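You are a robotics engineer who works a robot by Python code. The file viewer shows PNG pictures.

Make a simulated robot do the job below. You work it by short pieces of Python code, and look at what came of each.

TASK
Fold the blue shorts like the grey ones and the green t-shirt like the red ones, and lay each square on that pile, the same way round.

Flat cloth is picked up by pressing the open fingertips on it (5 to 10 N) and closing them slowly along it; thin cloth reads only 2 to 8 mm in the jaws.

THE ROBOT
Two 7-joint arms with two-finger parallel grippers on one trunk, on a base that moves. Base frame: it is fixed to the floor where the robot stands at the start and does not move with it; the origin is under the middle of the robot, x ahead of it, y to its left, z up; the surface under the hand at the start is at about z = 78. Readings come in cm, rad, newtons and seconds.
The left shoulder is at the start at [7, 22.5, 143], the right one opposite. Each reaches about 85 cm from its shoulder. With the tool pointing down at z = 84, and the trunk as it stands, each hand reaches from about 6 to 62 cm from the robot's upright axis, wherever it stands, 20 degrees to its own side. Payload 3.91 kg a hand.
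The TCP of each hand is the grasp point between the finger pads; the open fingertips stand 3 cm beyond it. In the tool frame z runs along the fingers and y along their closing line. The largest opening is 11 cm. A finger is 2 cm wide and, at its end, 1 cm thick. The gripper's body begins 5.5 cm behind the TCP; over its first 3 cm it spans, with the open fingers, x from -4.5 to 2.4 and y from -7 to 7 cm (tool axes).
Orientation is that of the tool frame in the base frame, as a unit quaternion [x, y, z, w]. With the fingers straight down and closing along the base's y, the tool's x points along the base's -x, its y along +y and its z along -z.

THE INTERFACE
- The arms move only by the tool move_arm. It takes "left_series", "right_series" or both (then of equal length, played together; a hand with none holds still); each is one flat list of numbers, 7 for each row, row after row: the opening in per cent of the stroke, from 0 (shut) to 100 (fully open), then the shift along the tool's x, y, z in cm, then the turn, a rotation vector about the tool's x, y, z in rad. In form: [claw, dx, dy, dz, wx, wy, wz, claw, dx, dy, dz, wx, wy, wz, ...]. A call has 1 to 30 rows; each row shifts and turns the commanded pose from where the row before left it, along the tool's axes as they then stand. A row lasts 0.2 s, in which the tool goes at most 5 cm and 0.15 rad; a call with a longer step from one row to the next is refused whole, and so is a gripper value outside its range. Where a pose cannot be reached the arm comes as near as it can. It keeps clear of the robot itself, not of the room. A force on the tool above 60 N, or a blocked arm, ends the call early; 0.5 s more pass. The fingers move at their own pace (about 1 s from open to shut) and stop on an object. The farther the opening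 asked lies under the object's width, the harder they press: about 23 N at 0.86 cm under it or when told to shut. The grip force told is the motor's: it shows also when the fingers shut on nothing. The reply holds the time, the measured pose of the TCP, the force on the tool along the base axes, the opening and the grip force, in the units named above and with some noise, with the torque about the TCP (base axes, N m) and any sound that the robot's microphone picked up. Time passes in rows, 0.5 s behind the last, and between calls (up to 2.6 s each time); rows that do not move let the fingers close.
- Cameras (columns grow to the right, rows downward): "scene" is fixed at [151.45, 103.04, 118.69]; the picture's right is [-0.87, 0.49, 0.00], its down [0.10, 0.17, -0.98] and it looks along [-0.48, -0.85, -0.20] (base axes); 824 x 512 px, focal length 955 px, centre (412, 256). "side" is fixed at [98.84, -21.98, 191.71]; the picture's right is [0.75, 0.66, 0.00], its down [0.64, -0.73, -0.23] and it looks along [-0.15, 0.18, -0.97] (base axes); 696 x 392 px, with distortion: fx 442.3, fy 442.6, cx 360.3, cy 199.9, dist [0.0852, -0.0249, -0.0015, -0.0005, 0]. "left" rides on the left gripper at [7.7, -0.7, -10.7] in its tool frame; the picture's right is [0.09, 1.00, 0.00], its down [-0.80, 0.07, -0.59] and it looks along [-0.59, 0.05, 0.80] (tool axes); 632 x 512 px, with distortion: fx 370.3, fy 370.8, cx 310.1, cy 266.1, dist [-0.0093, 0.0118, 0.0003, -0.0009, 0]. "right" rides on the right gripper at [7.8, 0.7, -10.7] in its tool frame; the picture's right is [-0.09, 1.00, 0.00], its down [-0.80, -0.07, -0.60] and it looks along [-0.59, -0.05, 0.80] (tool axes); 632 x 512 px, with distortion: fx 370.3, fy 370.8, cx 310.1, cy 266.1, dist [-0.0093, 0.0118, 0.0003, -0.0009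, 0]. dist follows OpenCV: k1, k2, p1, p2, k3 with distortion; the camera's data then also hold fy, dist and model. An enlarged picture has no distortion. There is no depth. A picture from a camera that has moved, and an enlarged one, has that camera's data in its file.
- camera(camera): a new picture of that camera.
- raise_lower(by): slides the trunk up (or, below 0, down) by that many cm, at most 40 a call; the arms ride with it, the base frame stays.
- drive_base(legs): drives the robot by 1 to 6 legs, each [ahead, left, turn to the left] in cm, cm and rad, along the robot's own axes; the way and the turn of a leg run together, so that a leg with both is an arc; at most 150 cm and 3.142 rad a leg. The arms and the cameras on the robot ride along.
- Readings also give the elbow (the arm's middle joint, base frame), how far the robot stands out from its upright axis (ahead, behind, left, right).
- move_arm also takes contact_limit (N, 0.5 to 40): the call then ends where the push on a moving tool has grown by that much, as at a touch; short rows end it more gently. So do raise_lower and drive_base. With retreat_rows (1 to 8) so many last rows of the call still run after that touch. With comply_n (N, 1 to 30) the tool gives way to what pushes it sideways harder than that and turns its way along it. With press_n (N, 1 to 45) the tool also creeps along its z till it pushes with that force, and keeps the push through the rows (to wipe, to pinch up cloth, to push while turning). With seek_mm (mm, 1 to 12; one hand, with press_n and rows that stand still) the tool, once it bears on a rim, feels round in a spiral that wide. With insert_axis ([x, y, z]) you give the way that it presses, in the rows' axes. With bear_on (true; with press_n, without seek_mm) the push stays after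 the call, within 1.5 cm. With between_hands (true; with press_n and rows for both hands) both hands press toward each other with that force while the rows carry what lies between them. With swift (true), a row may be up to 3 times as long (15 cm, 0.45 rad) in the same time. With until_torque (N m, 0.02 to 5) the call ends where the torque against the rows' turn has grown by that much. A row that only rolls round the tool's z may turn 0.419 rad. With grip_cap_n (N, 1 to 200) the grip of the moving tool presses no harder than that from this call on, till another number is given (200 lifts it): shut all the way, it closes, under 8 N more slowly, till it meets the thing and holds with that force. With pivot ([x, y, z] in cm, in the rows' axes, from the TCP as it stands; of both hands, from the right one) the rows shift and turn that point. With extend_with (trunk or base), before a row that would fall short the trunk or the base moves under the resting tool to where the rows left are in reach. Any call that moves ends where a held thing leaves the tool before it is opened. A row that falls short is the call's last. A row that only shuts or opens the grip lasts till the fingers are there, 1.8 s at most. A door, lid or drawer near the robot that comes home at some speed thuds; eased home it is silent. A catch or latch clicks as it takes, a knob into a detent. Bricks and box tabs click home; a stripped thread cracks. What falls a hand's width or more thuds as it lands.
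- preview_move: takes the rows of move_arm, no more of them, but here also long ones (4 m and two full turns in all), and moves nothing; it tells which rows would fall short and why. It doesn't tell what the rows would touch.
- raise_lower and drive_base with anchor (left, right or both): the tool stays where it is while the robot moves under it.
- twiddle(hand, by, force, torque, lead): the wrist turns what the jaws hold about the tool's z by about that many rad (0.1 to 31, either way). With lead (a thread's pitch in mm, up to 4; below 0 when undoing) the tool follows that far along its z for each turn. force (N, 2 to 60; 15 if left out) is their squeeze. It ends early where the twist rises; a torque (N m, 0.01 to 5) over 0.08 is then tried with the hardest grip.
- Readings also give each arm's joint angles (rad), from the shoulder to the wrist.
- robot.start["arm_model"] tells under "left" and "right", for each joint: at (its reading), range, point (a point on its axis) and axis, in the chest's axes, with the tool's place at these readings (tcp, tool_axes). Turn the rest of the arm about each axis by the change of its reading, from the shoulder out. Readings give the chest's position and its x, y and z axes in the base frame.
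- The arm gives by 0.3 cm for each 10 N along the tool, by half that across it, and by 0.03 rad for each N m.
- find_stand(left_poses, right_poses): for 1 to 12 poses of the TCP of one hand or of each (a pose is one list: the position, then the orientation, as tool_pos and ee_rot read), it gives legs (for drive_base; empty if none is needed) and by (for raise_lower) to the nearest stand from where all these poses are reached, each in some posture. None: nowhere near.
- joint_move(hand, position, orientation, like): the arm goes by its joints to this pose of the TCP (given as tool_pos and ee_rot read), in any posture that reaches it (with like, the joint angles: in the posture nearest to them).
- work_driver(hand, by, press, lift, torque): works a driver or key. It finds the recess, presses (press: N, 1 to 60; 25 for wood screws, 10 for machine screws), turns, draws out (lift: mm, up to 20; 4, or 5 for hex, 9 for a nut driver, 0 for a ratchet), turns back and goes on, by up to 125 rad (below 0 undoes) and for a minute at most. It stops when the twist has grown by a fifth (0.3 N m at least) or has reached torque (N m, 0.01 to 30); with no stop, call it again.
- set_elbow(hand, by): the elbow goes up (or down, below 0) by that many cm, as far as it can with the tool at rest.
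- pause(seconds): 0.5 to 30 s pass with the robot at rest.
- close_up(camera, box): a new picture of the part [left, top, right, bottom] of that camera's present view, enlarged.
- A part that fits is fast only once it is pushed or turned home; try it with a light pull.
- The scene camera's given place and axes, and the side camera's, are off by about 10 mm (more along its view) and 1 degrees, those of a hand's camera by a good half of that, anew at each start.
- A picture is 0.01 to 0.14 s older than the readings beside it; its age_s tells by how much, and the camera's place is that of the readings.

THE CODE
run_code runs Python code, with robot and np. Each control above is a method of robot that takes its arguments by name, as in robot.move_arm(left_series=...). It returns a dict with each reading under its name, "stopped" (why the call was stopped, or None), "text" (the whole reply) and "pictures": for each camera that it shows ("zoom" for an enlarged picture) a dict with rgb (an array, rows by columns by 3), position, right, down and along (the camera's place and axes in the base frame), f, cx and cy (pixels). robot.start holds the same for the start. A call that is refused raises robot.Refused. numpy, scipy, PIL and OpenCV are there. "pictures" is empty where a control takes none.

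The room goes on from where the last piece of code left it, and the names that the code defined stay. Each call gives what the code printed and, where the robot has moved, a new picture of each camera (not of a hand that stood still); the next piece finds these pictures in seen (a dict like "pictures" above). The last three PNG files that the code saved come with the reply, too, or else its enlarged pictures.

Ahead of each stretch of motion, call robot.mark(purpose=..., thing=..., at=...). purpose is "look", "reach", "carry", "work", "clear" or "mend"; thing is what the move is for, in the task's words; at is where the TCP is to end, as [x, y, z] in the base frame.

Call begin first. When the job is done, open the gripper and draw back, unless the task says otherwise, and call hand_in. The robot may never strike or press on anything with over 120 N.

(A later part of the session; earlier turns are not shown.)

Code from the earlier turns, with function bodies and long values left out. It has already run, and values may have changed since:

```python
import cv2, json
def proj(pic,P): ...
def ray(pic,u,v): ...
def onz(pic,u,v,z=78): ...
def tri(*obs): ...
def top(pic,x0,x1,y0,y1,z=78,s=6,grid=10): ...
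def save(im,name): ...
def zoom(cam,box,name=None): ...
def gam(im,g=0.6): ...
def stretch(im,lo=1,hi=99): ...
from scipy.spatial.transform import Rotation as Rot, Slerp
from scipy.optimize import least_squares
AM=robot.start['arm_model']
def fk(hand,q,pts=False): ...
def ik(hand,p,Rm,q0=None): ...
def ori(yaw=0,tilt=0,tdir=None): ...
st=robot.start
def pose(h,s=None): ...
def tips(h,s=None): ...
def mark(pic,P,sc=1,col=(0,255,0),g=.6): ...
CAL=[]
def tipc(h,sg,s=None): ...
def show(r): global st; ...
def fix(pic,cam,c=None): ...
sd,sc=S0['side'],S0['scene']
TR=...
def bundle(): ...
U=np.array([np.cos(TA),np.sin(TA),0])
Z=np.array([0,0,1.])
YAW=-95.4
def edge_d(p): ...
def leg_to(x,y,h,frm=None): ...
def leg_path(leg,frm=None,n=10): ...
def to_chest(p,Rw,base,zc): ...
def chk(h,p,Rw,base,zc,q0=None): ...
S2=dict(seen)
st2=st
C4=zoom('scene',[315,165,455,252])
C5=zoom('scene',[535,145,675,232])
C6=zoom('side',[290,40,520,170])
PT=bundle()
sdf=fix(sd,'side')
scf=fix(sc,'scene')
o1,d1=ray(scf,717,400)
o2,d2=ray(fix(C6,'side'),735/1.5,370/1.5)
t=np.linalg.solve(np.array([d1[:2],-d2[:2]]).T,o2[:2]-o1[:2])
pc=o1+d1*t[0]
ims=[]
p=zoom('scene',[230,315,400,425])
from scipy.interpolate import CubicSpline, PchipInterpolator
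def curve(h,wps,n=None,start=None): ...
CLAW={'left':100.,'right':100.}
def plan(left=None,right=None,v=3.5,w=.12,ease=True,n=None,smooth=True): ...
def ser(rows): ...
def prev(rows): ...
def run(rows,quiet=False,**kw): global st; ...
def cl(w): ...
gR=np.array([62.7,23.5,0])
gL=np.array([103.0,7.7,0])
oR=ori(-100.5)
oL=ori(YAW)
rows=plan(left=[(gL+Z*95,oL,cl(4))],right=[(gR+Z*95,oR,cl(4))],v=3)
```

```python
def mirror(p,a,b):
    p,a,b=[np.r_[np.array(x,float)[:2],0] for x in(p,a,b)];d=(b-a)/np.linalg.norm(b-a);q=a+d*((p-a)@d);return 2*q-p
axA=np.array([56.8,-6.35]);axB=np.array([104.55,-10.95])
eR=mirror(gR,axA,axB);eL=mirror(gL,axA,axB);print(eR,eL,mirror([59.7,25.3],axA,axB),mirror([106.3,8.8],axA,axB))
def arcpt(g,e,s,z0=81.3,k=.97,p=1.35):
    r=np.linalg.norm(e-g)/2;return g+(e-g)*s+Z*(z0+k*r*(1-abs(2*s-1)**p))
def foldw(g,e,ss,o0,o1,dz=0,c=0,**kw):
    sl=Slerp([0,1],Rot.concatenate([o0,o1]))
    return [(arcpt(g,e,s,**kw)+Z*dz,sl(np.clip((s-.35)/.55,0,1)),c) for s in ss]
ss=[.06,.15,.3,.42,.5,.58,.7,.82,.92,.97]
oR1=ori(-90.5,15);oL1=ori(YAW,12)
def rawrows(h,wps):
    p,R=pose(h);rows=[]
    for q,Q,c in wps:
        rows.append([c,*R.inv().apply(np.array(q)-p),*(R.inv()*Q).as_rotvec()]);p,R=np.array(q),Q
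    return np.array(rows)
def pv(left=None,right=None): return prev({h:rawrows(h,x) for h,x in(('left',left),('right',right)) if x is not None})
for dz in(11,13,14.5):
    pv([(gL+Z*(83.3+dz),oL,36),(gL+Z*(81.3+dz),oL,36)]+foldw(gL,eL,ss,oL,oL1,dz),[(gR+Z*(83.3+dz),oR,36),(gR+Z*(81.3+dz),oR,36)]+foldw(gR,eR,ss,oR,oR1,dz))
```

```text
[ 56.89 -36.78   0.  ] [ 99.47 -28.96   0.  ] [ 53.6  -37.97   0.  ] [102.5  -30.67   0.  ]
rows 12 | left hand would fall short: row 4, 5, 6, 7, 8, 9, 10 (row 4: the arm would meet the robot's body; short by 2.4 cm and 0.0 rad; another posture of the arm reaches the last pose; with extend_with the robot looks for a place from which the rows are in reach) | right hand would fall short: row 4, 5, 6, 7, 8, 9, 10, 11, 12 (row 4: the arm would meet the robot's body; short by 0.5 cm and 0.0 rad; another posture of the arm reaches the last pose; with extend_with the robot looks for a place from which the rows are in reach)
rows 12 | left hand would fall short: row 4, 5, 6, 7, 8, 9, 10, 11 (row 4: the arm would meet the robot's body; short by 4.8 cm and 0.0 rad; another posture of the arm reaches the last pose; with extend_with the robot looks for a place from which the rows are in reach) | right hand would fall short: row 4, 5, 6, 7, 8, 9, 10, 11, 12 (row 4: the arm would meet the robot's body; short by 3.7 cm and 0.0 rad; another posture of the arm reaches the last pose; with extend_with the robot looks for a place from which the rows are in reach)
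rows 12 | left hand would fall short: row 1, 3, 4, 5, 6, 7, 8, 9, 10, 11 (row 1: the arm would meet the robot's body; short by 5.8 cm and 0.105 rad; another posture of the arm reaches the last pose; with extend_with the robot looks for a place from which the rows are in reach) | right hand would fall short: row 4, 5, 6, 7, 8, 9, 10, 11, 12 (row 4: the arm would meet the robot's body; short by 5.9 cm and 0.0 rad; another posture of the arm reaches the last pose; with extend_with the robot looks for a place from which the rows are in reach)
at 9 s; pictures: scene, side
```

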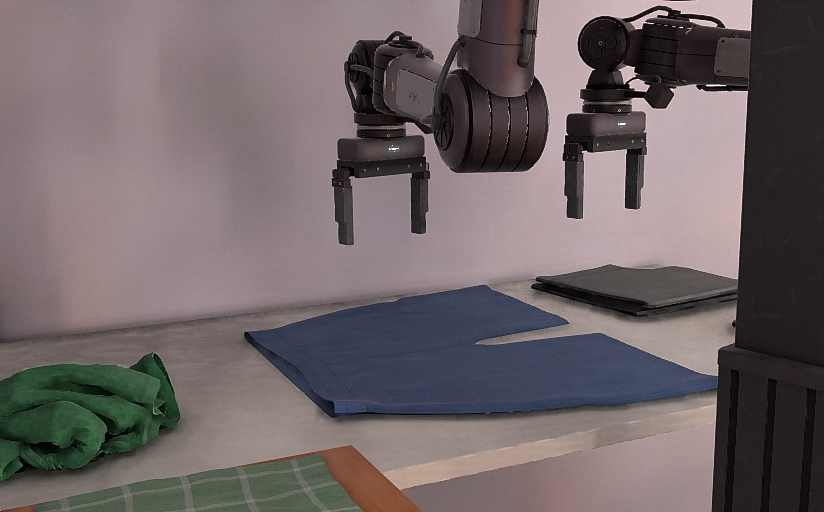

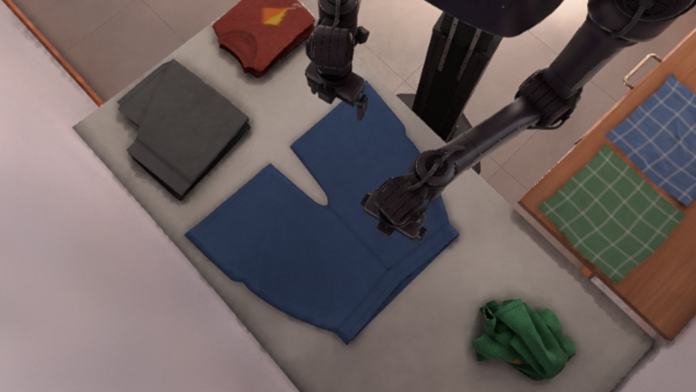

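```python
def pvq(left=None,right=None):
    rows={h:rawrows(h,x) for h,x in(('left',left),('right',right)) if x is not None}
    return robot.preview_move(**ser(rows))['text'].replace('; with extend_with the robot looks for a place from which the rows are in reach','').replace('\n',' | ')
p,R=pose('left');H=np.degrees(-1.394)
for yaw,tilt in[(0,0),(0,15),(0,30),(-16,0),(30,0),(-45,0),(-90,0),(90,0)]:
    print(yaw,tilt,pvq([(p+Z*d,ori(H+yaw,tilt,H),50) for d in(0,3,6,9,12,16,20,25)]))
for d in(0,3,6,9,12,16,20,25): print(d,chk('left',p+Z*d,R,st['robot x, y, heading'],143))
```

```text
0 0 left hand would fall short: row 4, 5, 6, 7, 8 (row 4: the arm would meet the robot's body; short by 3.0 cm and 0.0 rad; another posture of the arm reaches the last pose)
0 15 left hand would fall short: row 7, 8 (row 7: joint 6 at its end (1 is at the shoulder); short by 3.4 cm and 0.0 rad; another posture of the arm reaches the last pose)
0 30 every row is in reach
-16 0 left hand would fall short: row 2, 3, 4, 5, 6, 7, 8 (row 2: the arm would meet the robot's body; short by 2.8 cm and 0.0 rad; another posture of the arm reaches the last pose)
30 0 left hand would fall short: row 4, 5, 6, 7, 8 (row 4: joint 6 at its end (1 is at the shoulder); short by 0.4 cm and 0.0 rad; another posture of the arm reaches the last pose)
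-45 0 left hand would fall short: row 1, 2, 3, 4, 5, 6, 7, 8 (row 1: the arm would meet the robot's body; short by 0.0 cm and 0.454 rad; another posture of the arm reaches the last pose)
-90 0 left hand would fall short: row 1, 2, 3, 4, 5, 6, 7, 8 (row 1: the arm would meet the robot's body; short by 0.0 cm and 1.257 rad; another posture of the arm reaches the last pose)
90 0 left hand would fall short: row 4, 5, 6, 7, 8 (row 4: joint 6 at its end (1 is at the shoulder); short by 0.4 cm and 0.0 rad; another posture of the arm reaches the last pose)
0 (np.float64(0.0), array([ 0.05,  0.  , -0.41,  1.72,  0.11, -1.77,  0.3 ]), array([100.25,  30.49, 113.17]))
3 (np.float64(0.0), array([ 0.07,  0.  , -0.41,  1.78,  0.11, -1.85,  0.3 ]), array([100.37,  29.91, 113.24]))
6 (np.float64(0.0), array([ 0.1 , -0.  , -0.41,  1.84,  0.11, -1.94,  0.31]), array([100.41,  29.1 , 113.36]))
9 (np.float64(0.6), array([ 0.1 , -0.04, -0.37,  1.9 , -0.  , -1.99,  0.37]), array([ 99.37,  28.83, 113.43]))
12 (np.float64(2.1), array([ 0.1 , -0.04, -0.37,  1.97, -0.  , -1.99,  0.37]), array([ 99.4 ,  28.98, 113.4 ]))
16 (np.float64(4.2), array([ 0.1 , -0.04, -0.37,  2.06, -0.  , -1.99,  0.37]), array([ 99.39,  28.96, 113.4 ]))
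20 (np.float64(6.1), array([ 0.11, -0.04, -0.37,  2.14, -0.  , -1.99,  0.37]), array([ 99.33,  28.66, 113.46]))
25 (np.float64(8.6), array([ 0.13, -0.05, -0.37,  2.21, -0.  , -1.99,  0.37]), array([ 99.17,  27.84, 113.62]))
at 9 s; pictures: scene, side
```

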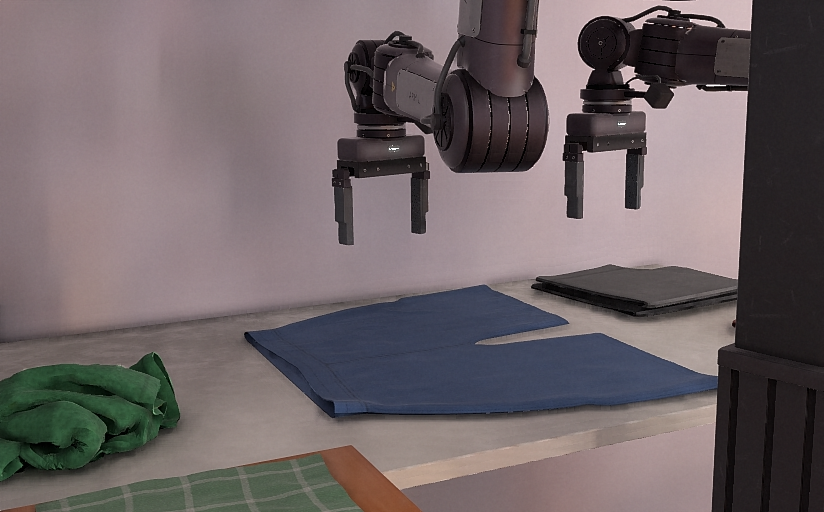

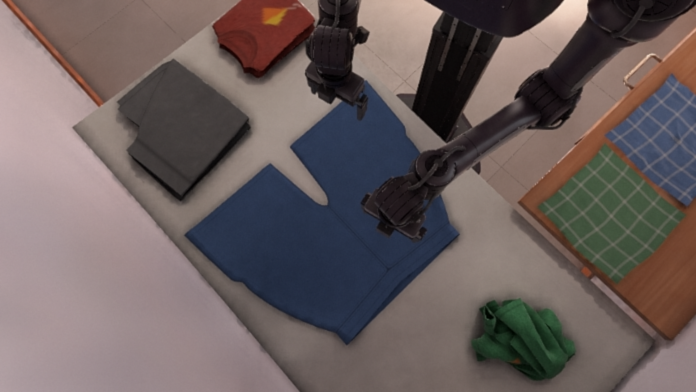

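```python
def swivel(h,q):
    P=fk(h,q,True)[2];s,e,w=P[1],P[3],P[5];a=(w-s)/np.linalg.norm(w-s)
    d=-Z-a*(-Z@a);d/=np.linalg.norm(d);o=np.cross(a,d)*(1 if h=='left' else -1);v=e-s
    return np.degrees(np.arctan2(v@o,v@d))
def iks(h,p,Rw,sw,base=None,zc=None,q0=None):
    base=st['robot x, y, heading'] if base is None else base;zc=st['chest position'][2] if zc is None else zc
    pc,Rm=to_chest(p,Rw,base,zc);m=AM[h];rg=np.array(m['range']);q0=np.array(st[h+'_joint angles'] if q0 is None else q0)
    def f(q):
        T,A=fk(h,q);return np.r_[T-pc,20*Rot.from_matrix(A@Rm.T).as_rotvec(),.02*(swivel(h,q)-sw),.005*(q-q0)]
    r=least_squares(f,np.clip(q0,rg[:,0]+.03,rg[:,1]-.03),bounds=(rg[:,0]+.02,rg[:,1]-.02),max_nfev=80)
    el=Rot.from_euler('z',base[2]).apply(fk(h,r.x,True)[2][3])+[base[0],base[1],zc]
    return r.x,round(float(np.linalg.norm(r.fun[:6])),1),el
print([swivel(h,st[h+'_joint angles']) for h in('left','right')])
for h,g,e,o0,o1 in(('left',gL,eL,oL,oL1),('right',gR,eR,oR,oR1)):
    q=None
    for p,Q,c in [(g+Z*84,o0,0),(g+Z*81.3,o0,0)]+foldw(g,e,ss,o0,o1):
        q,er,el=iks(h,p,Q,55,zc=129,q0=q);print(h,p,q,er,el)
```

```text
[np.float64(1.428595725560046), np.float64(-3.5597904896464536)]
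left [103.    7.7  84. ] [-0.07  0.46 -0.66  1.96  1.45 -1.88 -0.97] 0.1 [112.41  36.55 101.6 ]
left [103.    7.7  81.3] [-0.13  0.32 -0.56  1.88  1.45 -1.77 -1.11] 0.1 [108.36  37.57 100.27]
left [102.79   5.5   84.13] [ 0.    0.44 -0.69  1.9   1.45 -1.92 -0.98] 0.1 [112.19  34.34 101.39]
left [102.47   2.2   88.13] [ 0.07  0.43 -0.63  1.94  1.18 -1.99 -0.76] 0.1 [112.17  32.42 101.42]
left [101.94  -3.3   93.98] [ 0.06  0.08 -0.22  1.96  0.21 -1.99 -0.24] 0.6 [102.92  30.51  99.27]
left [101.52  -7.7   97.66] [ 0.19  0.   -0.18  1.89  0.08 -1.99 -0.17] 1.6 [101.42  26.26  99.99]
left [101.23 -10.63  99.16] [ 0.29 -0.02 -0.18  1.8   0.09 -1.99 -0.17] 1.4 [101.31  23.34 100.93]
left [100.95 -13.56  97.66] [ 0.44  0.09 -0.39  1.64  0.59 -1.99 -0.48] 0.1 [104.76  20.16 102.7 ]
left [100.53 -17.96  93.98] [ 0.68  0.05 -0.62  1.19  1.45 -1.95 -1.18] 0.1 [104.21  14.17 106.75]
left [100.1  -22.36  89.38] [ 0.94  0.21 -0.66  0.85 -1.34 -0.93  1.44] 0.0 [109.58  10.43 112.79]
left [ 99.75 -26.03  85.05] [ 0.95  0.1  -0.63  0.58 -0.98 -0.92  1.05] 0.0 [106.48   9.26 113.06]
left [ 99.57 -27.86  82.73] [ 0.99 -0.01 -0.49  0.35 -0.69 -0.94  0.7 ] 0.0 [103.63   8.16 114.  ]
right [62.7 23.5 84. ] [ 0.39  1.04 -1.57  2.4  -1.09 -1.12  2.98] 0.1 [ 32.68  15.29 113.52]
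right [62.7 23.5 81.3] [ 0.75  0.96 -2.01  2.32 -0.85 -1.07  2.98] 0.0 [ 35.1    9.92 114.78]
right [62.35 19.88 85.96] [-0.04  1.   -0.92  2.43 -1.45 -1.07  2.98] 0.4 [ 32.21  21.25 111.4 ]
right [61.83 14.46 92.52] [ 0.28  1.18 -0.9   2.49 -1.45 -0.63  2.98] 3.1 [ 30.22  16.55 116.98]
right [ 60.96   5.42 102.15] [ 1.49  1.35 -1.55  2.49 -1.45  0.    2.98] 3.6 [ 29.22  12.55 128.44]
right [ 60.26  -1.82 108.2 ] [ 2.15  1.15 -2.    2.32 -1.45  0.24  2.98] 1.9 [ 31.97   9.5  136.  ]
right [ 59.8   -6.64 110.67] [ 2.24  1.03 -2.05  2.19 -1.45  0.26  2.98] 0.1 [ 34.04   8.1  138.83]
right [ 59.33 -11.46 108.2 ] [ 2.03  1.01 -1.94  2.03 -1.45  0.12  2.84] 0.1 [ 34.8    6.07 136.2 ]
right [ 58.64 -18.69 102.15] [ 1.57  0.96 -1.6   1.72 -1.45 -0.14  2.57] 0.1 [ 36.32   3.4  129.09]
right [ 57.94 -25.93  94.59] [ 1.03  0.76 -0.97  1.29 -1.45 -0.55  2.12] 0.1 [ 40.53   2.7  118.26]
right [ 57.36 -31.96  87.46] [ 0.82  0.48 -0.48  0.87 -1.13 -0.91  1.43] 0.0 [ 47.05   3.15 111.8 ]
right [ 57.07 -34.97  83.65] [ 0.89  0.36 -0.46  0.57 -0.85 -0.88  1.09] 0.0 [ 50.43   1.57 112.57]
at 9 s; pictures: none, as the robot has not moved
```

```python
def fw(g,e,prof,yaw0,yaw1,dz=0,c=0,**kw):
    out=[]
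    for s,t in prof:
        o=ori(yaw0+(yaw1-yaw0)*s,t,YAW);tip=arcpt(g,e,s,z0=78.3,**kw)+Z*dz
        out.append((tip-o.apply([0,0,3]),o,c))
    return out
profR=[(.06,0),(.15,2),(.3,14),(.42,24),(.5,28),(.58,28),(.7,24)];profL=[(.06,0),(.15,2),(.3,8),(.42,14),(.5,16),(.58,16),(.7,16)]
print(pvq([(gL+Z*90,oL,36),(gL+Z*81.3,oL,36)]+fw(gL,eL,profL,YAW,YAW),[(gR+Z*90,oR,36),(gR+Z*81.3,oR,36)]+fw(gR,eR,profR,-100.5,-90.5)))
for h,g,e,pr,y0,y1 in(('left',gL,eL,profL,YAW,YAW),('right',gR,eR,profR,-100.5,-90.5)):
    q=None
    for zc,pp in((143,pr),(130,[(.7,pr[-1][1]),(.82,20),(.92,17),(.97,15)])):
        for p,Q,c in fw(g,e,pp,y0,y1):
            er,q,el=chk(h,p,Q,st['robot x, y, heading'],zc,q);print(h,zc,p,q,er)
```

```text
every row is in reach
left 143 [102.79   5.5   84.13] [-0.26  0.07 -0.09  1.6  -0.18 -1.33  0.01] 0.0
left 143 [102.48   2.31  88.12] [-0.21  0.04 -0.08  1.67 -0.19 -1.42  0.  ] 0.0
left 143 [101.98  -2.88  93.95] [-0.12 -0.   -0.07  1.74 -0.19 -1.48 -0.01] 0.0
left 143 [101.58  -6.98  97.57] [-0.05 -0.03 -0.07  1.76 -0.19 -1.47 -0.01] 0.0
left 143 [101.31  -9.81  99.05] [ 0.02 -0.04 -0.08  1.71 -0.19 -1.47 -0.01] 0.0
left 143 [101.03 -12.74  97.54] [ 0.12 -0.03 -0.1   1.57 -0.17 -1.41  0.  ] 0.0
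left 143 [100.61 -17.14  93.86] [ 0.27 -0.03 -0.14  1.28 -0.13 -1.28  0.  ] 0.0
left 130 [100.61 -17.14  93.86] [ 0.31 -0.09 -0.09  1.59 -0.15 -1.63 -0.02] 0.0
left 130 [100.2  -21.34  89.2 ] [ 0.38 -0.07 -0.12  1.36 -0.12 -1.39 -0.01] 0.0
left 130 [ 99.83 -25.16  84.92] [ 0.55 -0.09 -0.14  0.99 -0.09 -1.26 -0.02] 0.0
left 130 [ 99.65 -27.09  82.63] [ 0.69 -0.11 -0.14  0.72 -0.08 -1.16 -0.02] 0.0
right 143 [62.35 19.88 85.96] [-0.87  0.3  -0.33  2.01  0.15 -1.1   0.65] 0.0
right 143 [61.84 14.56 92.52] [-0.86  0.27 -0.24  2.2   0.1  -1.29  0.6 ] 0.0
right 143 [ 61.03   6.14 102.06] [-0.74  0.38 -0.2   2.41  0.1  -1.42  0.62] 0.0
right 143 [ 60.38  -0.6  107.94] [-0.57  0.39 -0.15  2.46  0.09 -1.48  0.58] 0.0
right 143 [ 59.93  -5.24 110.32] [-0.43  0.32 -0.1   2.41  0.07 -1.51  0.49] 0.0
right 143 [ 59.46 -10.06 107.84] [-0.29  0.22 -0.05  2.23  0.02 -1.47  0.4 ] 0.0
right 143 [ 58.75 -17.48 101.89] [-0.06  0.12  0.02  1.85 -0.06 -1.39  0.31] 0.0
right 130 [ 58.75 -17.48 101.89] [ 0.1   0.08  0.06  2.07 -0.06 -1.77  0.24] 0.0
right 130 [ 58.03 -24.91  94.41] [ 0.27  0.08  0.09  1.65 -0.08 -1.58  0.2 ] 0.0
right 130 [ 57.44 -31.08  87.33] [ 0.47  0.11  0.08  1.18 -0.08 -1.36  0.17] 0.0
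right 130 [ 57.14 -34.2   83.55] [ 0.64  0.13  0.06  0.82 -0.07 -1.21  0.15] 0.0
at 9 s; pictures: scene, side
```

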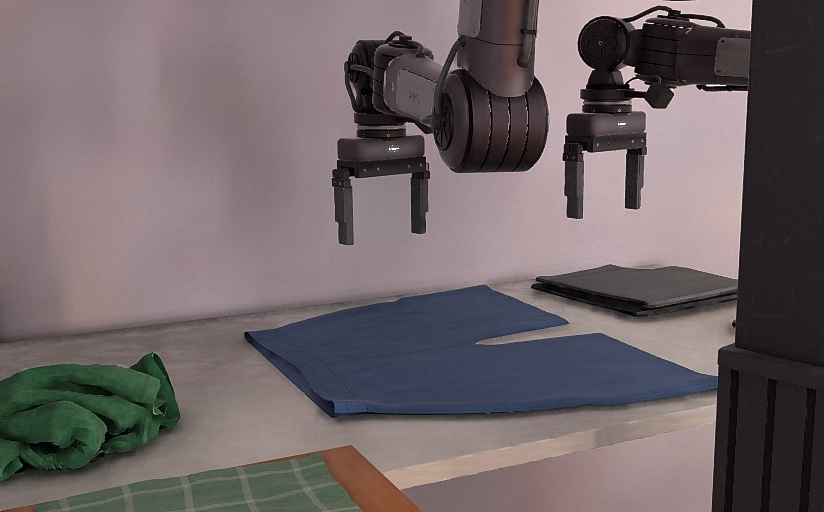

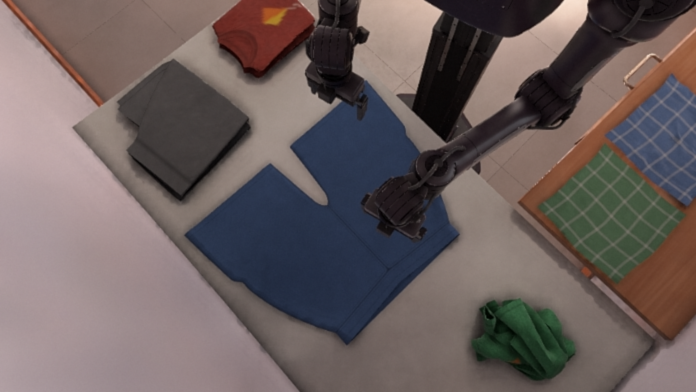

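```python
robot.mark(purpose='reach',thing='blue shorts',at=[62.7,23.5,81.3])
rows=plan(left=[(gL+[-1.5,-1.8,90],ori(-93),cl(5)),(gL+Z*83.6,oL,cl(4))],right=[(gR+[.4,-2,90],ori(-98),cl(5)),(gR+Z*83.2,oR,cl(4))],v=3)
r=run(rows)
```

```text
t 10.2 stopped stopped in row 2 (left hand): the arm was blocked (arm near the robot's body); the commanded pose is now the measured one base [77.01, 36.64, -1.394] chest z 142.98
  left [93.27 -4.34 98.98] z [ 0.    0.01 -1.  ] y [0.99 0.17 0.  ] F [-0.8 -0.7 -1.3] w 9.61 g 0.0 elb [100.4, 30.8, 113.1]
  right [ 66.22   8.37 101.5 ] z [ 0.  0. -1.] y [0.99 0.17 0.  ] F [-1.5 -2.1 -0.4] w 9.61 g 0.1 elb [49.8, 40.5, 117.4]
  >> left joints allow a turn about the tool's z of: [0.0, -3.491] | right joints allow a turn about the tool's z of: [2.967, 0.0] | stops so far: 1 | stopped in row 2 (left hand): the arm was blocked (arm near the robot's body); the commanded pose is now the measured one
at 10 s; pictures: scene, right, left, side
```

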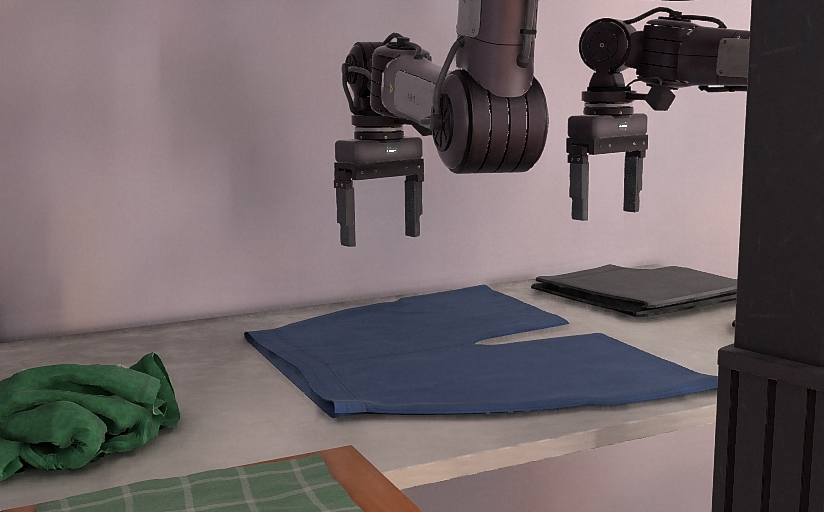

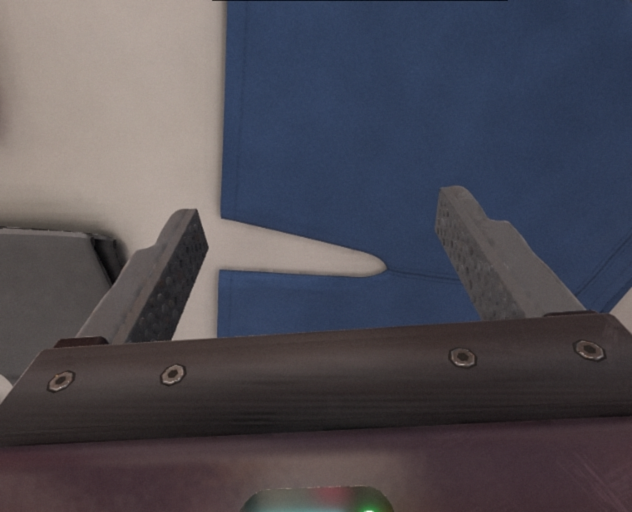

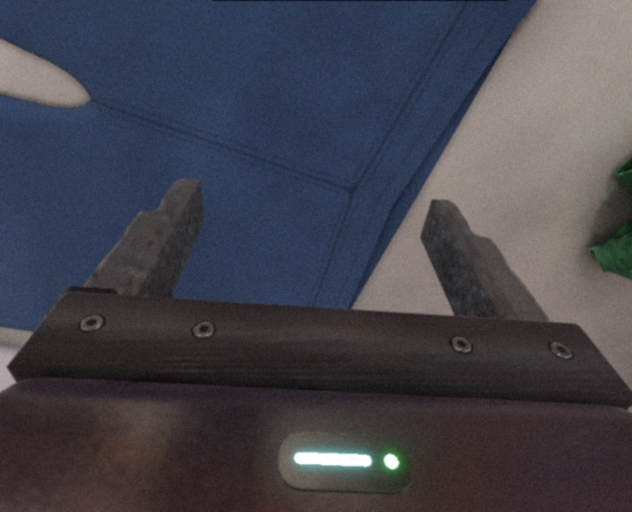

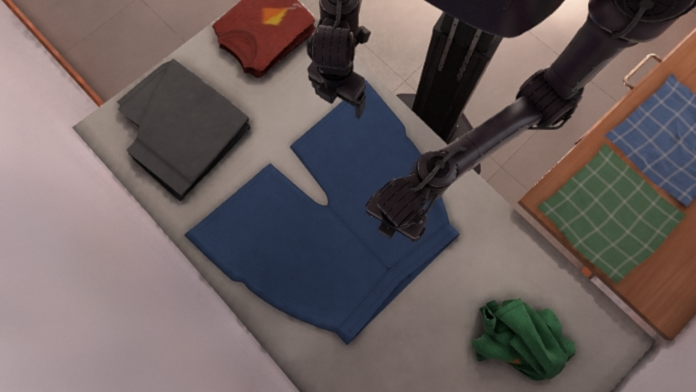

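```python
for h in CLAW: CLAW[h]=cl(st[h+'_grip_width'])
def track(rows,step=1,zc=None,pr=True):
    res={}
    for h,x in rows.items():
        p,R=pose(h);q=np.array(st[h+'_joint angles']);Q=[]
        for row in x:
            p=p+R.apply(row[1:4]);R=R*Rot.from_rotvec(row[4:7])
            er,q,el=chk(h,p,R,st['robot x, y, heading'],st['chest position'][2] if zc is None else zc,q);Q.append(np.r_[q,er,el[2]])
        res[h]=np.array(Q)
        if pr: print(h,'q4',res[h][::step,3],'\n  q5',res[h][::step,4],'\n  q6',res[h][::step,5],'\n  q7',res[h][::step,6],'err',res[h][:,7].max(),'min elbow z',res[h][:,8].min())
    return res
pL=pose('left')[0];pR=pose('right')[0]
rows=plan(left=[(pL+[2,1.5,-6.5],ori(-79),cl(7.5)),(gL+[-1.5,-2.2,87],ori(-90),cl(5)),(gL+Z*83.6,oL,cl(4))],
          right=[(pR+[-.5,3,-7],ori(-82),cl(7.5)),(gR+[.4,-2,87],ori(-96),cl(5)),(gR+Z*83.2,oR,cl(4))],v=3)
track(rows);r=prev(rows)
if 'every row' in r['text']: r=run(rows)
```

```text
left q4 [1.68 1.64 1.62 1.61 1.64 1.68 1.7  1.7  1.66 1.63] 
  q5 [ 0.11  0.11  0.1   0.08  0.04  0.01 -0.03 -0.07 -0.12 -0.13] 
  q6 [-1.73 -1.66 -1.6  -1.55 -1.52 -1.49 -1.45 -1.4  -1.34 -1.3 ] 
  q7 [ 0.28  0.27  0.25  0.22  0.17  0.11  0.06  0.02 -0.03 -0.05] err 0.0 min elbow z 112.94339391855124
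right q4 [2.29 2.24 2.19 2.16 2.15 2.13 2.1  2.04 1.96 1.92] 
  q5 [-0.14 -0.13 -0.12 -0.07 -0.01  0.06  0.13  0.18  0.2   0.2 ] 
  q6 [-1.67 -1.58 -1.49 -1.41 -1.33 -1.25 -1.17 -1.1  -1.02 -0.99] 
  q7 [0.43 0.47 0.51 0.57 0.63 0.68 0.72 0.74 0.77 0.78] err 0.0 min elbow z 117.53650536545494
rows 10 | every row is in reach
t 13.2 stopped None base [77.01, 36.63, -1.394] chest z 142.98
  left [103.03   7.78  83.58] z [-0.   -0.01 -1.  ] y [ 1.   -0.09 -0.  ] F [-0.2  0.4 -0.7] w 4.0 g 0.0 elb [100.5, 42.0, 114.1]
  right [62.73 23.66 83.26] z [-0. -0. -1.] y [ 0.98 -0.19 -0.  ] F [-0.5  0.1 -1. ] w 4.0 g 0.1 elb [40.8, 42.9, 123.3]
  >> left joints allow a turn about the tool's z of: [5.411, -1.396] | right joints allow a turn about the tool's z of: [1.571, -5.934] | stops so far: 1
at 13 s; pictures: scene, right, left, side
```

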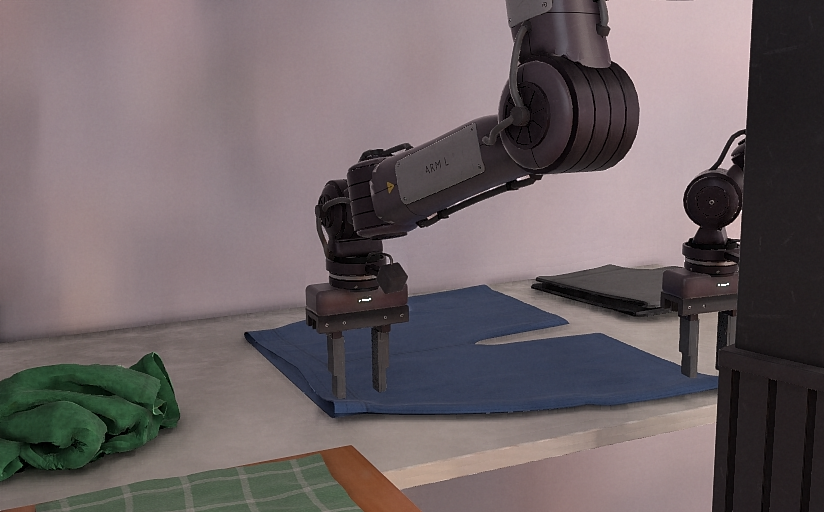

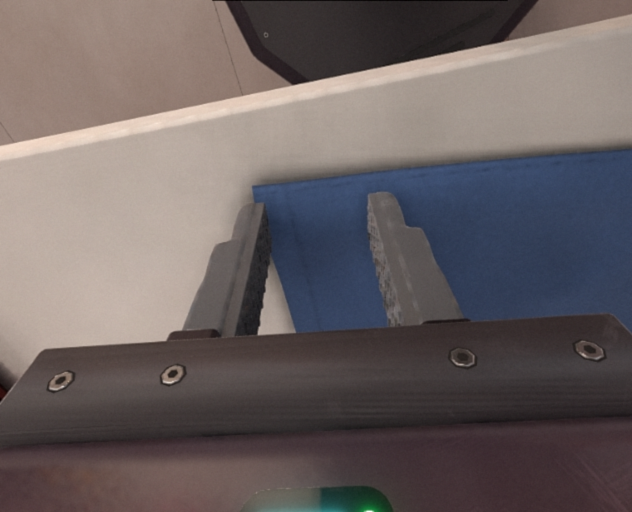

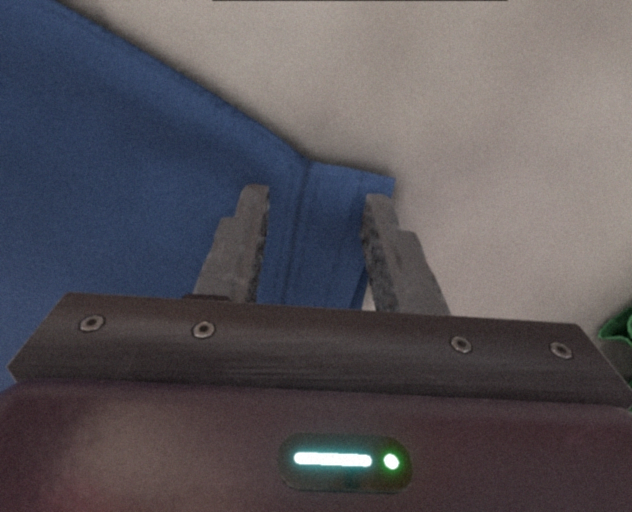

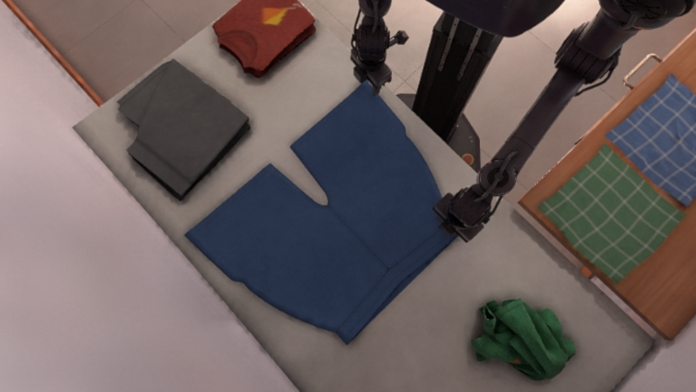

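```python
S3=dict(seen)
Rf=fix(S3['right'],'right');Lf=fix(S3['left'],'left')
print(onz(Rf,253,186,78.4),onz(Rf,500,160,78.4),onz(Rf,296,332,78.4))
print(onz(Lf,395,178,79.6),onz(Lf,306,160,79))
print(tri((Lf,395,178),(scf,334,401)))
print(tips('right'),tips('left'))
```

```text
[60.19 24.99 78.4 ] [70.64 23.25 78.4 ] [59.28 15.71 78.4 ]
[106.39   8.83  79.6 ] [102.52   9.42  79.  ]
(array([106.48,   8.98,  80.52]), [np.float64(0.3618552992728326), np.float64(0.3618552992728189)])
[[60.57 23.04 80.27]
 [60.95 25.   80.26]
 [59.96 25.19 80.26]
 [59.59 23.22 80.27]
 [64.5  22.29 80.26]
 [64.88 24.26 80.25]
 [65.86 24.07 80.25]
 [65.49 22.11 80.26]] [[100.94   6.95  80.59]
 [101.13   8.94  80.58]
 [100.13   9.04  80.58]
 [ 99.94   7.05  80.59]
 [104.92   6.57  80.59]
 [105.11   8.57  80.57]
 [106.11   8.47  80.57]
 [105.92   6.48  80.58]]
at 13 s; pictures: none, as the robot has not moved
```

```python
def pinch(hands,w0,shift=None,press=7,wait=5,step=.5,**kw):
    rows={}
    n=int(np.ceil(max(w0[h] for h in hands)/step))
    for h in hands:
        p,R=pose(h);d=R.inv().apply(shift[h]) if shift else np.zeros(3)
        x=[[cl(w0[h]),*(d/2),0,0,0]]*2+[[cl(w0[h]),0,0,0,0,0,0]]*wait
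        x+=[[cl(w0[h]*(1-(i+1)/n)),0,0,0,0,0,0] for i in range(n)]+[[0,0,0,0,0,0,0]]*2
        rows[h]=np.array(x,float)
    return run(rows,press_n=press,**kw)
r=pinch(['left','right'],{'left':4,'right':4},{'left':np.array([-.1,0,-1.2]),'right':np.array([.7,-.4,-1.1])})
p=zoom('scene',[270,330,440,436]);save(gam(p['rgb']),'a.png')
```

```text
t 21.9 stopped None base [77.01, 36.63, -1.394] chest z 142.99
  left [102.87   7.75  81.36] z [-0.   -0.01 -1.  ] y [ 1.   -0.09 -0.  ] F [-0.2  1.5  7. ] w 0.74 g 4.7 elb [100.9, 41.3, 113.9]
  right [63.55 23.24 81.24] z [ 0.   -0.01 -1.  ] y [ 0.98 -0.18  0.  ] F [-1.1 -0.8  7. ] w 0.71 g 5.5 elb [42.0, 42.3, 122.0]
  >> left joints allow a turn about the tool's z of: [5.411, -1.047] | right joints allow a turn about the tool's z of: [1.396, -6.109] | stops so far: 1
at 22 s; pictures: scene, right, left, side, a.png
```

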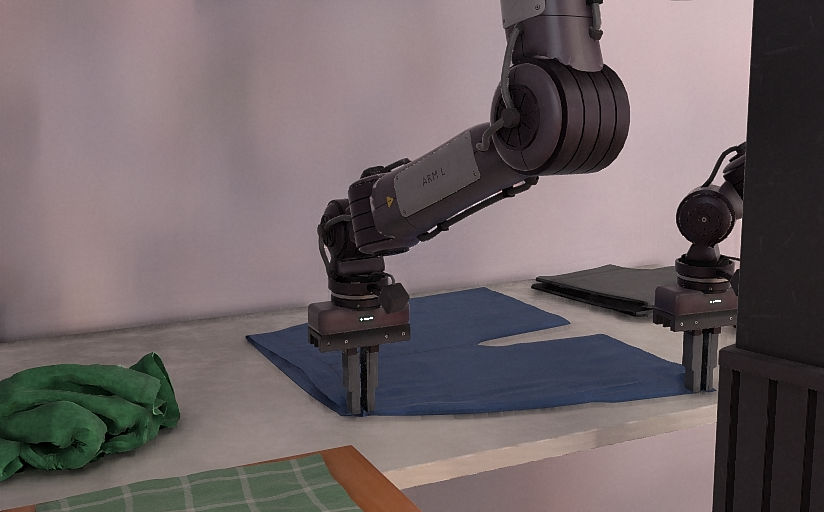

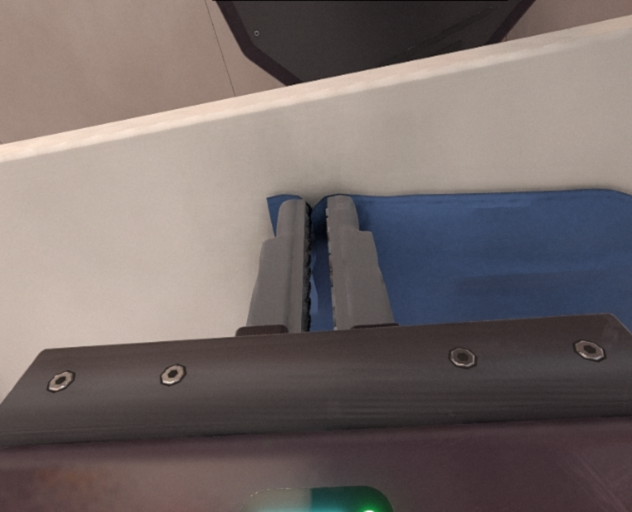

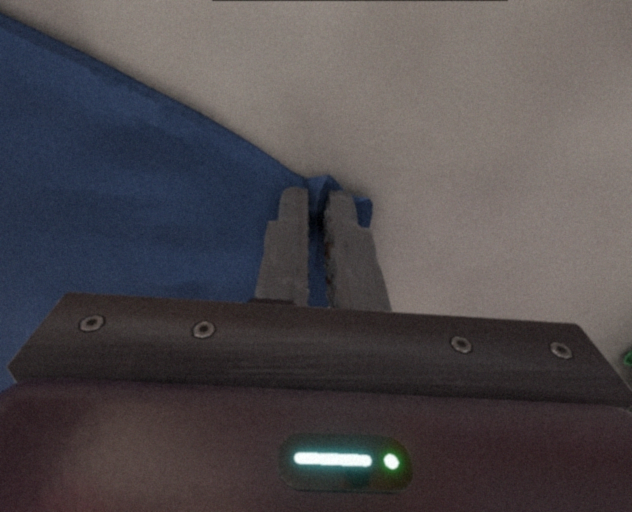

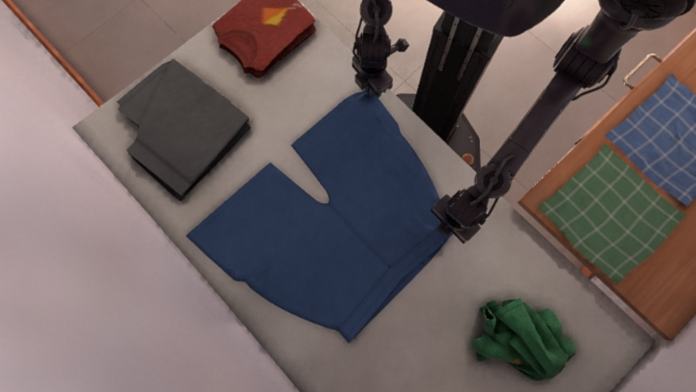

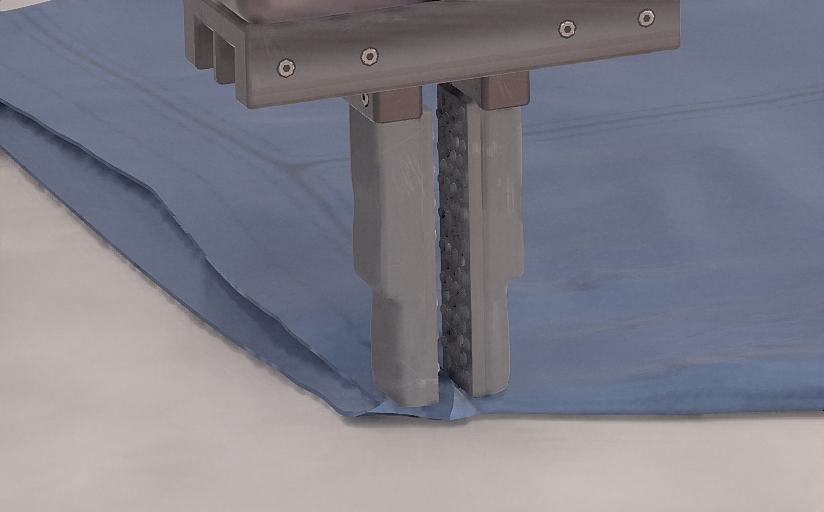

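```python
gL=np.r_[pose('left')[0][:2],0];gR=np.r_[pose('right')[0][:2],0]
eR=mirror(gR,axA,axB);eL=mirror(gL,axA,axB)
robot.mark(purpose='work',thing='blue shorts',at=list(eR+Z*82))
rows=plan(left=[(gL+[-.15,0,82],oL,0)]+fw(gL-U*.4,eL-U*.4,[(.06,0),(.13,2)],YAW,YAW),right=[(gR+[.15,0,82],oR,0)]+fw(gR+U*.4,eR+U*.4,[(.05,0),(.11,1)],-100.5,-90.5),v=2)
rows={h:np.vstack([np.zeros((2,7)),x]) for h,x in rows.items()}
r=run(rows)
```

```text
t 24.3 stopped None base [77.01, 36.63, -1.394] chest z 142.98
  left [101.96   3.2   86.96] z [-0.   -0.03 -1.  ] y [ 1.  -0.1  0. ] F [-1.2 -0.5 -1.5] w 0.28 g 23.1 elb [100.6, 39.1, 113.4]
  right [63.21 16.71 89.25] z [-0.01 -0.01 -1.  ] y [ 0.99 -0.16 -0.  ] F [-0.4  0.5 -0.4] w 0.65 g 3.9 elb [42.4, 42.9, 122.1]
  >> left joints allow a turn about the tool's z of: [5.411, -1.745] | right joints allow a turn about the tool's z of: [1.745, -6.109] | stops so far: 1
at 24 s; pictures: scene, right, left, side
```

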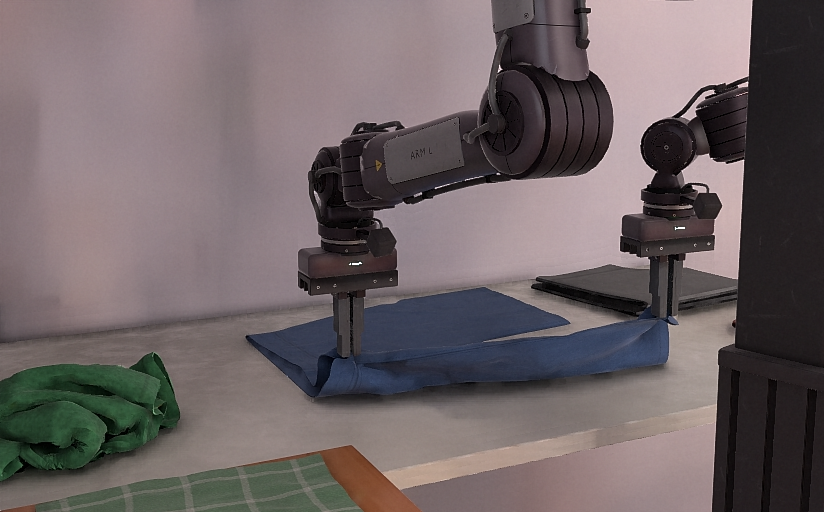

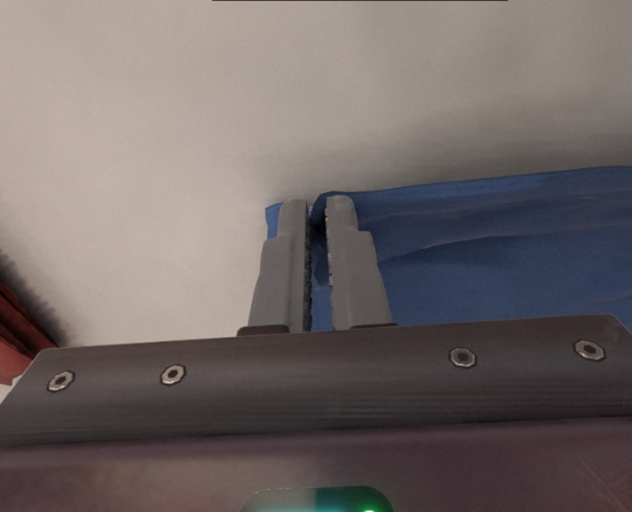

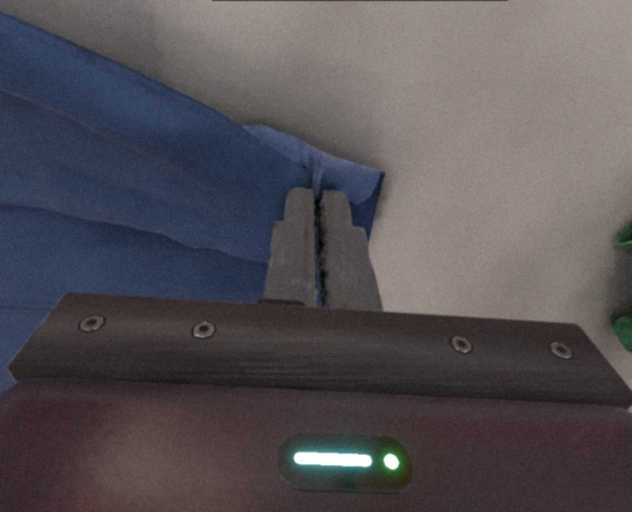

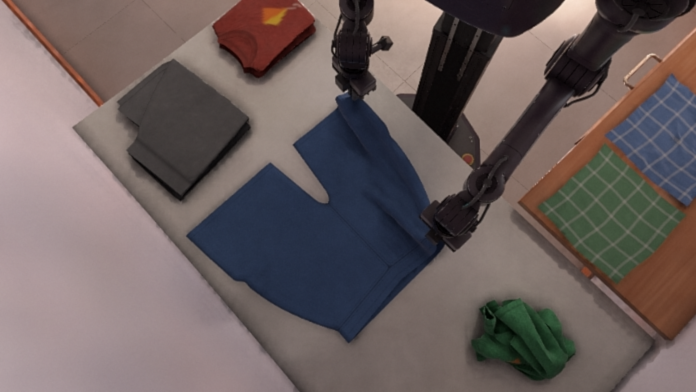

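```python
def multi(specs,name='a.png',g=.6,cols=2,sc=1.0):
    ims=[];ps=[]
    for c,b in specs:
        p=zoom(c,b);ps.append(fix(p,c));im=gam(p['rgb'],g);ims.append(cv2.resize(im,(int(im.shape[1]*400*sc/im.shape[0]),int(400*sc)),interpolation=cv2.INTER_AREA))
    W=max(i.shape[1] for i in ims);ims=[np.pad(i,((0,0),(0,W-i.shape[1]),(0,0))) for i in ims]
    while len(ims)%cols: ims.append(ims[0]*0)
    save(np.vstack([np.hstack(ims[i:i+cols]) for i in range(0,len(ims),cols)]),name);return ps
ps=multi([('scene',[280,320,420,407]),('scene',[590,290,730,377]),('left',[220,110,420,272]),('right',[220,140,420,302])])
```

```text
at 25 s; pictures: a.png
```

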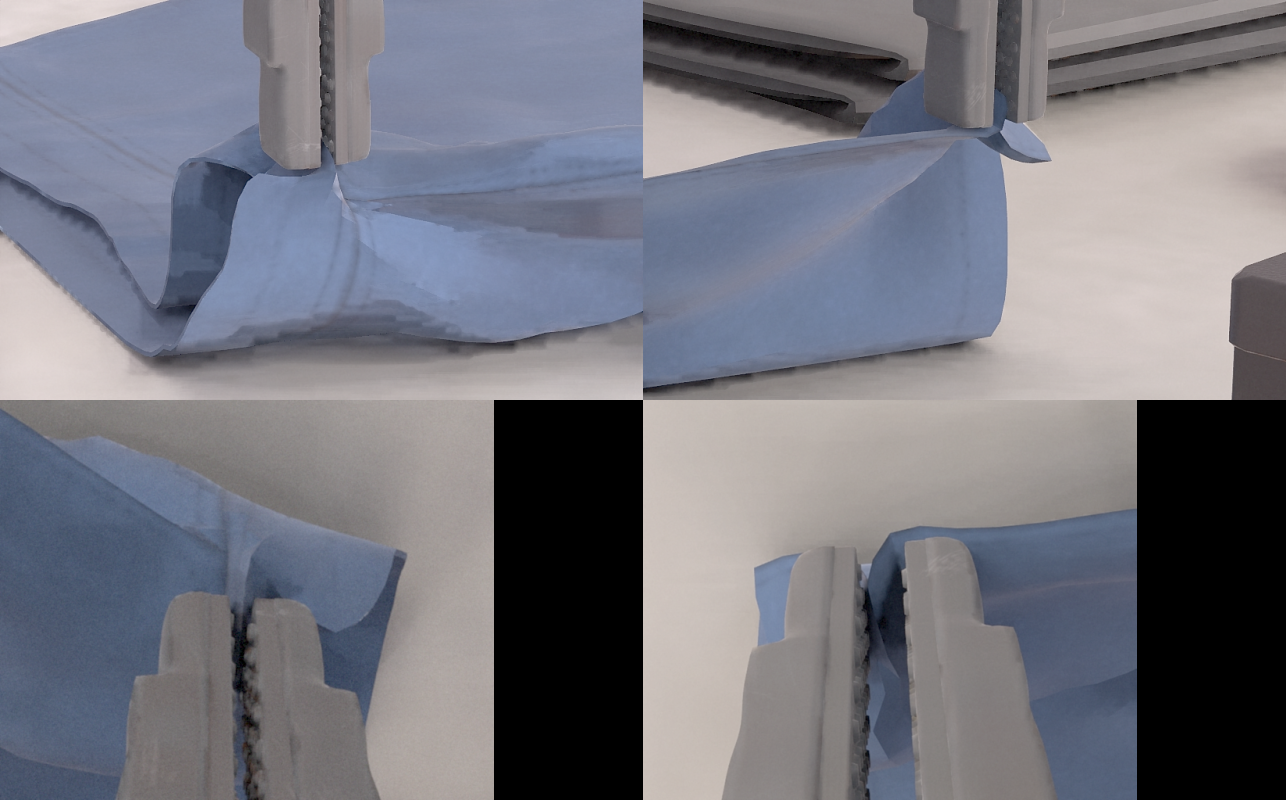

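```python
profR=[(.2,6),(.3,14),(.42,24),(.5,28),(.58,28),(.7,26)];profL=[(.2,4),(.3,8),(.42,14),(.5,16),(.58,18),(.7,20)]
rows=plan(left=fw(gL-U*.4,eL-U*.4,profL,YAW,YAW,k=.96),right=fw(gR+U*.4,eR+U*.4,profR,-100.5,-90.5,k=.98),v=2.5)
track(rows,2);r=prev(rows)
if 'every row' in r['text']: r=run(rows)
```

```text
left q4 [1.66 1.69 1.72 1.74 1.76 1.76 1.74 1.67 1.55 1.43 1.33] 
  q5 [-0.11 -0.11 -0.11 -0.11 -0.12 -0.12 -0.11 -0.11 -0.1  -0.09 -0.08] 
  q6 [-1.39 -1.42 -1.45 -1.47 -1.48 -1.47 -1.47 -1.43 -1.35 -1.27 -1.21] 
  q7 [-0.05 -0.05 -0.05 -0.06 -0.06 -0.06 -0.06 -0.05 -0.05 -0.05 -0.05] err 0.0 min elbow z 112.95364322254227
right q4 [2.13 2.23 2.32 2.38 2.43 2.45 2.43 2.33 2.17 1.99 1.86] 
  q5 [ 0.05  0.04  0.04  0.03  0.03  0.02  0.   -0.02 -0.04 -0.07 -0.09] 
  q6 [-1.25 -1.32 -1.38 -1.43 -1.47 -1.5  -1.54 -1.53 -1.47 -1.41 -1.36] 
  q7 [0.8  0.78 0.77 0.76 0.74 0.71 0.63 0.54 0.48 0.44 0.42] err 0.0 min elbow z 113.42685426409989
rows 21 | every row is in reach
t 30.6 stopped None base [77.01, 36.63, -1.394] chest z 142.98
  left [100.24 -16.92  93.72] z [-0.03 -0.34 -0.94] y [ 1.   -0.09 -0.  ] F [-2.2  0.3 -1.3] w 0.28 g 22.8 elb [100.1, 25.8, 114.0]
  right [ 60.11 -17.4  102.04] z [-0.04 -0.44 -0.9 ] y [ 1.   -0.07 -0.02] F [-1.9  2.4 -1.7] w 0.62 g 3.2 elb [50.7, 25.4, 113.4]
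  >> left joints allow a turn about the tool's z of: [5.411, -0.524] | right joints allow a turn about the tool's z of: [2.269, -5.236] | stops so far: 1
at 31 s; pictures: scene, right, left, side
```

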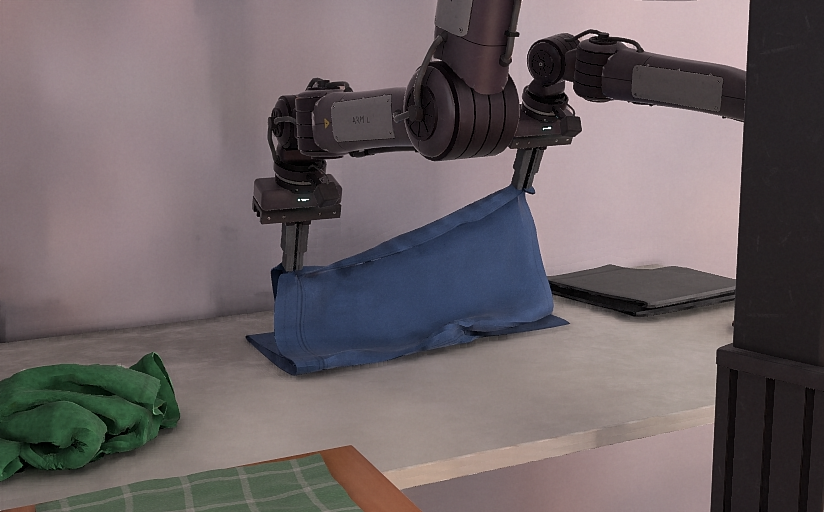

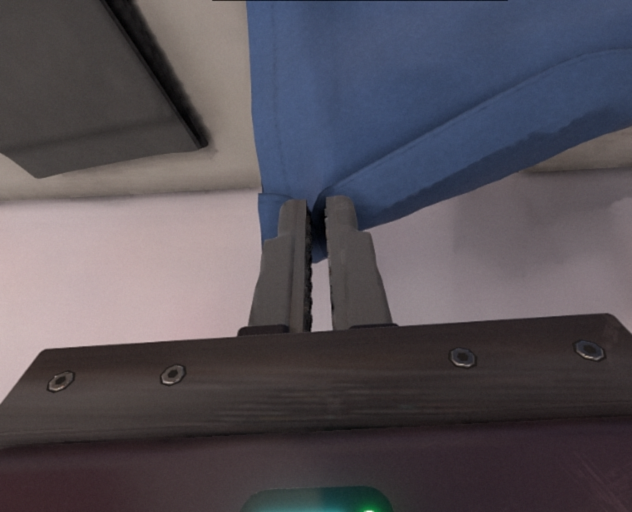

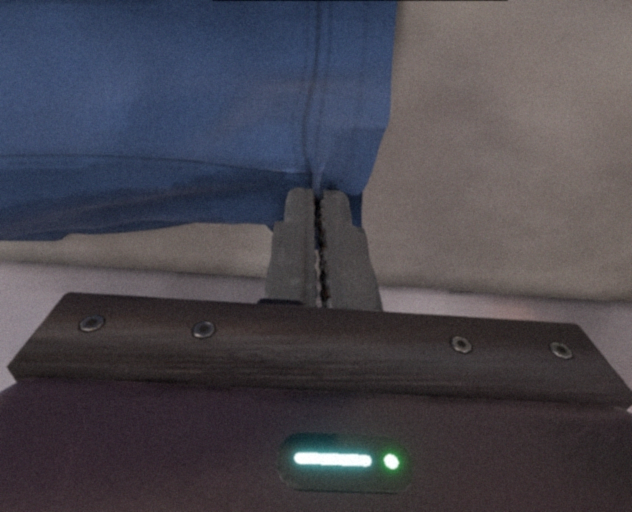

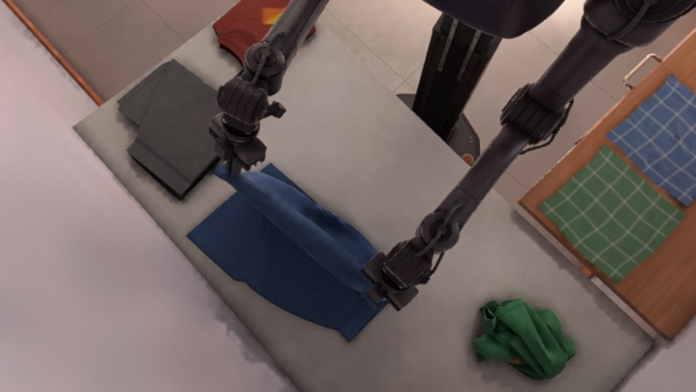

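```python
ps=multi([('scene',[400,240,600,364]),('scene',[240,250,440,385]),('side',[180,140,340,260]),('side',[270,220,430,350])],sc=1.1)
```

```text
at 31 s; pictures: a.png
```

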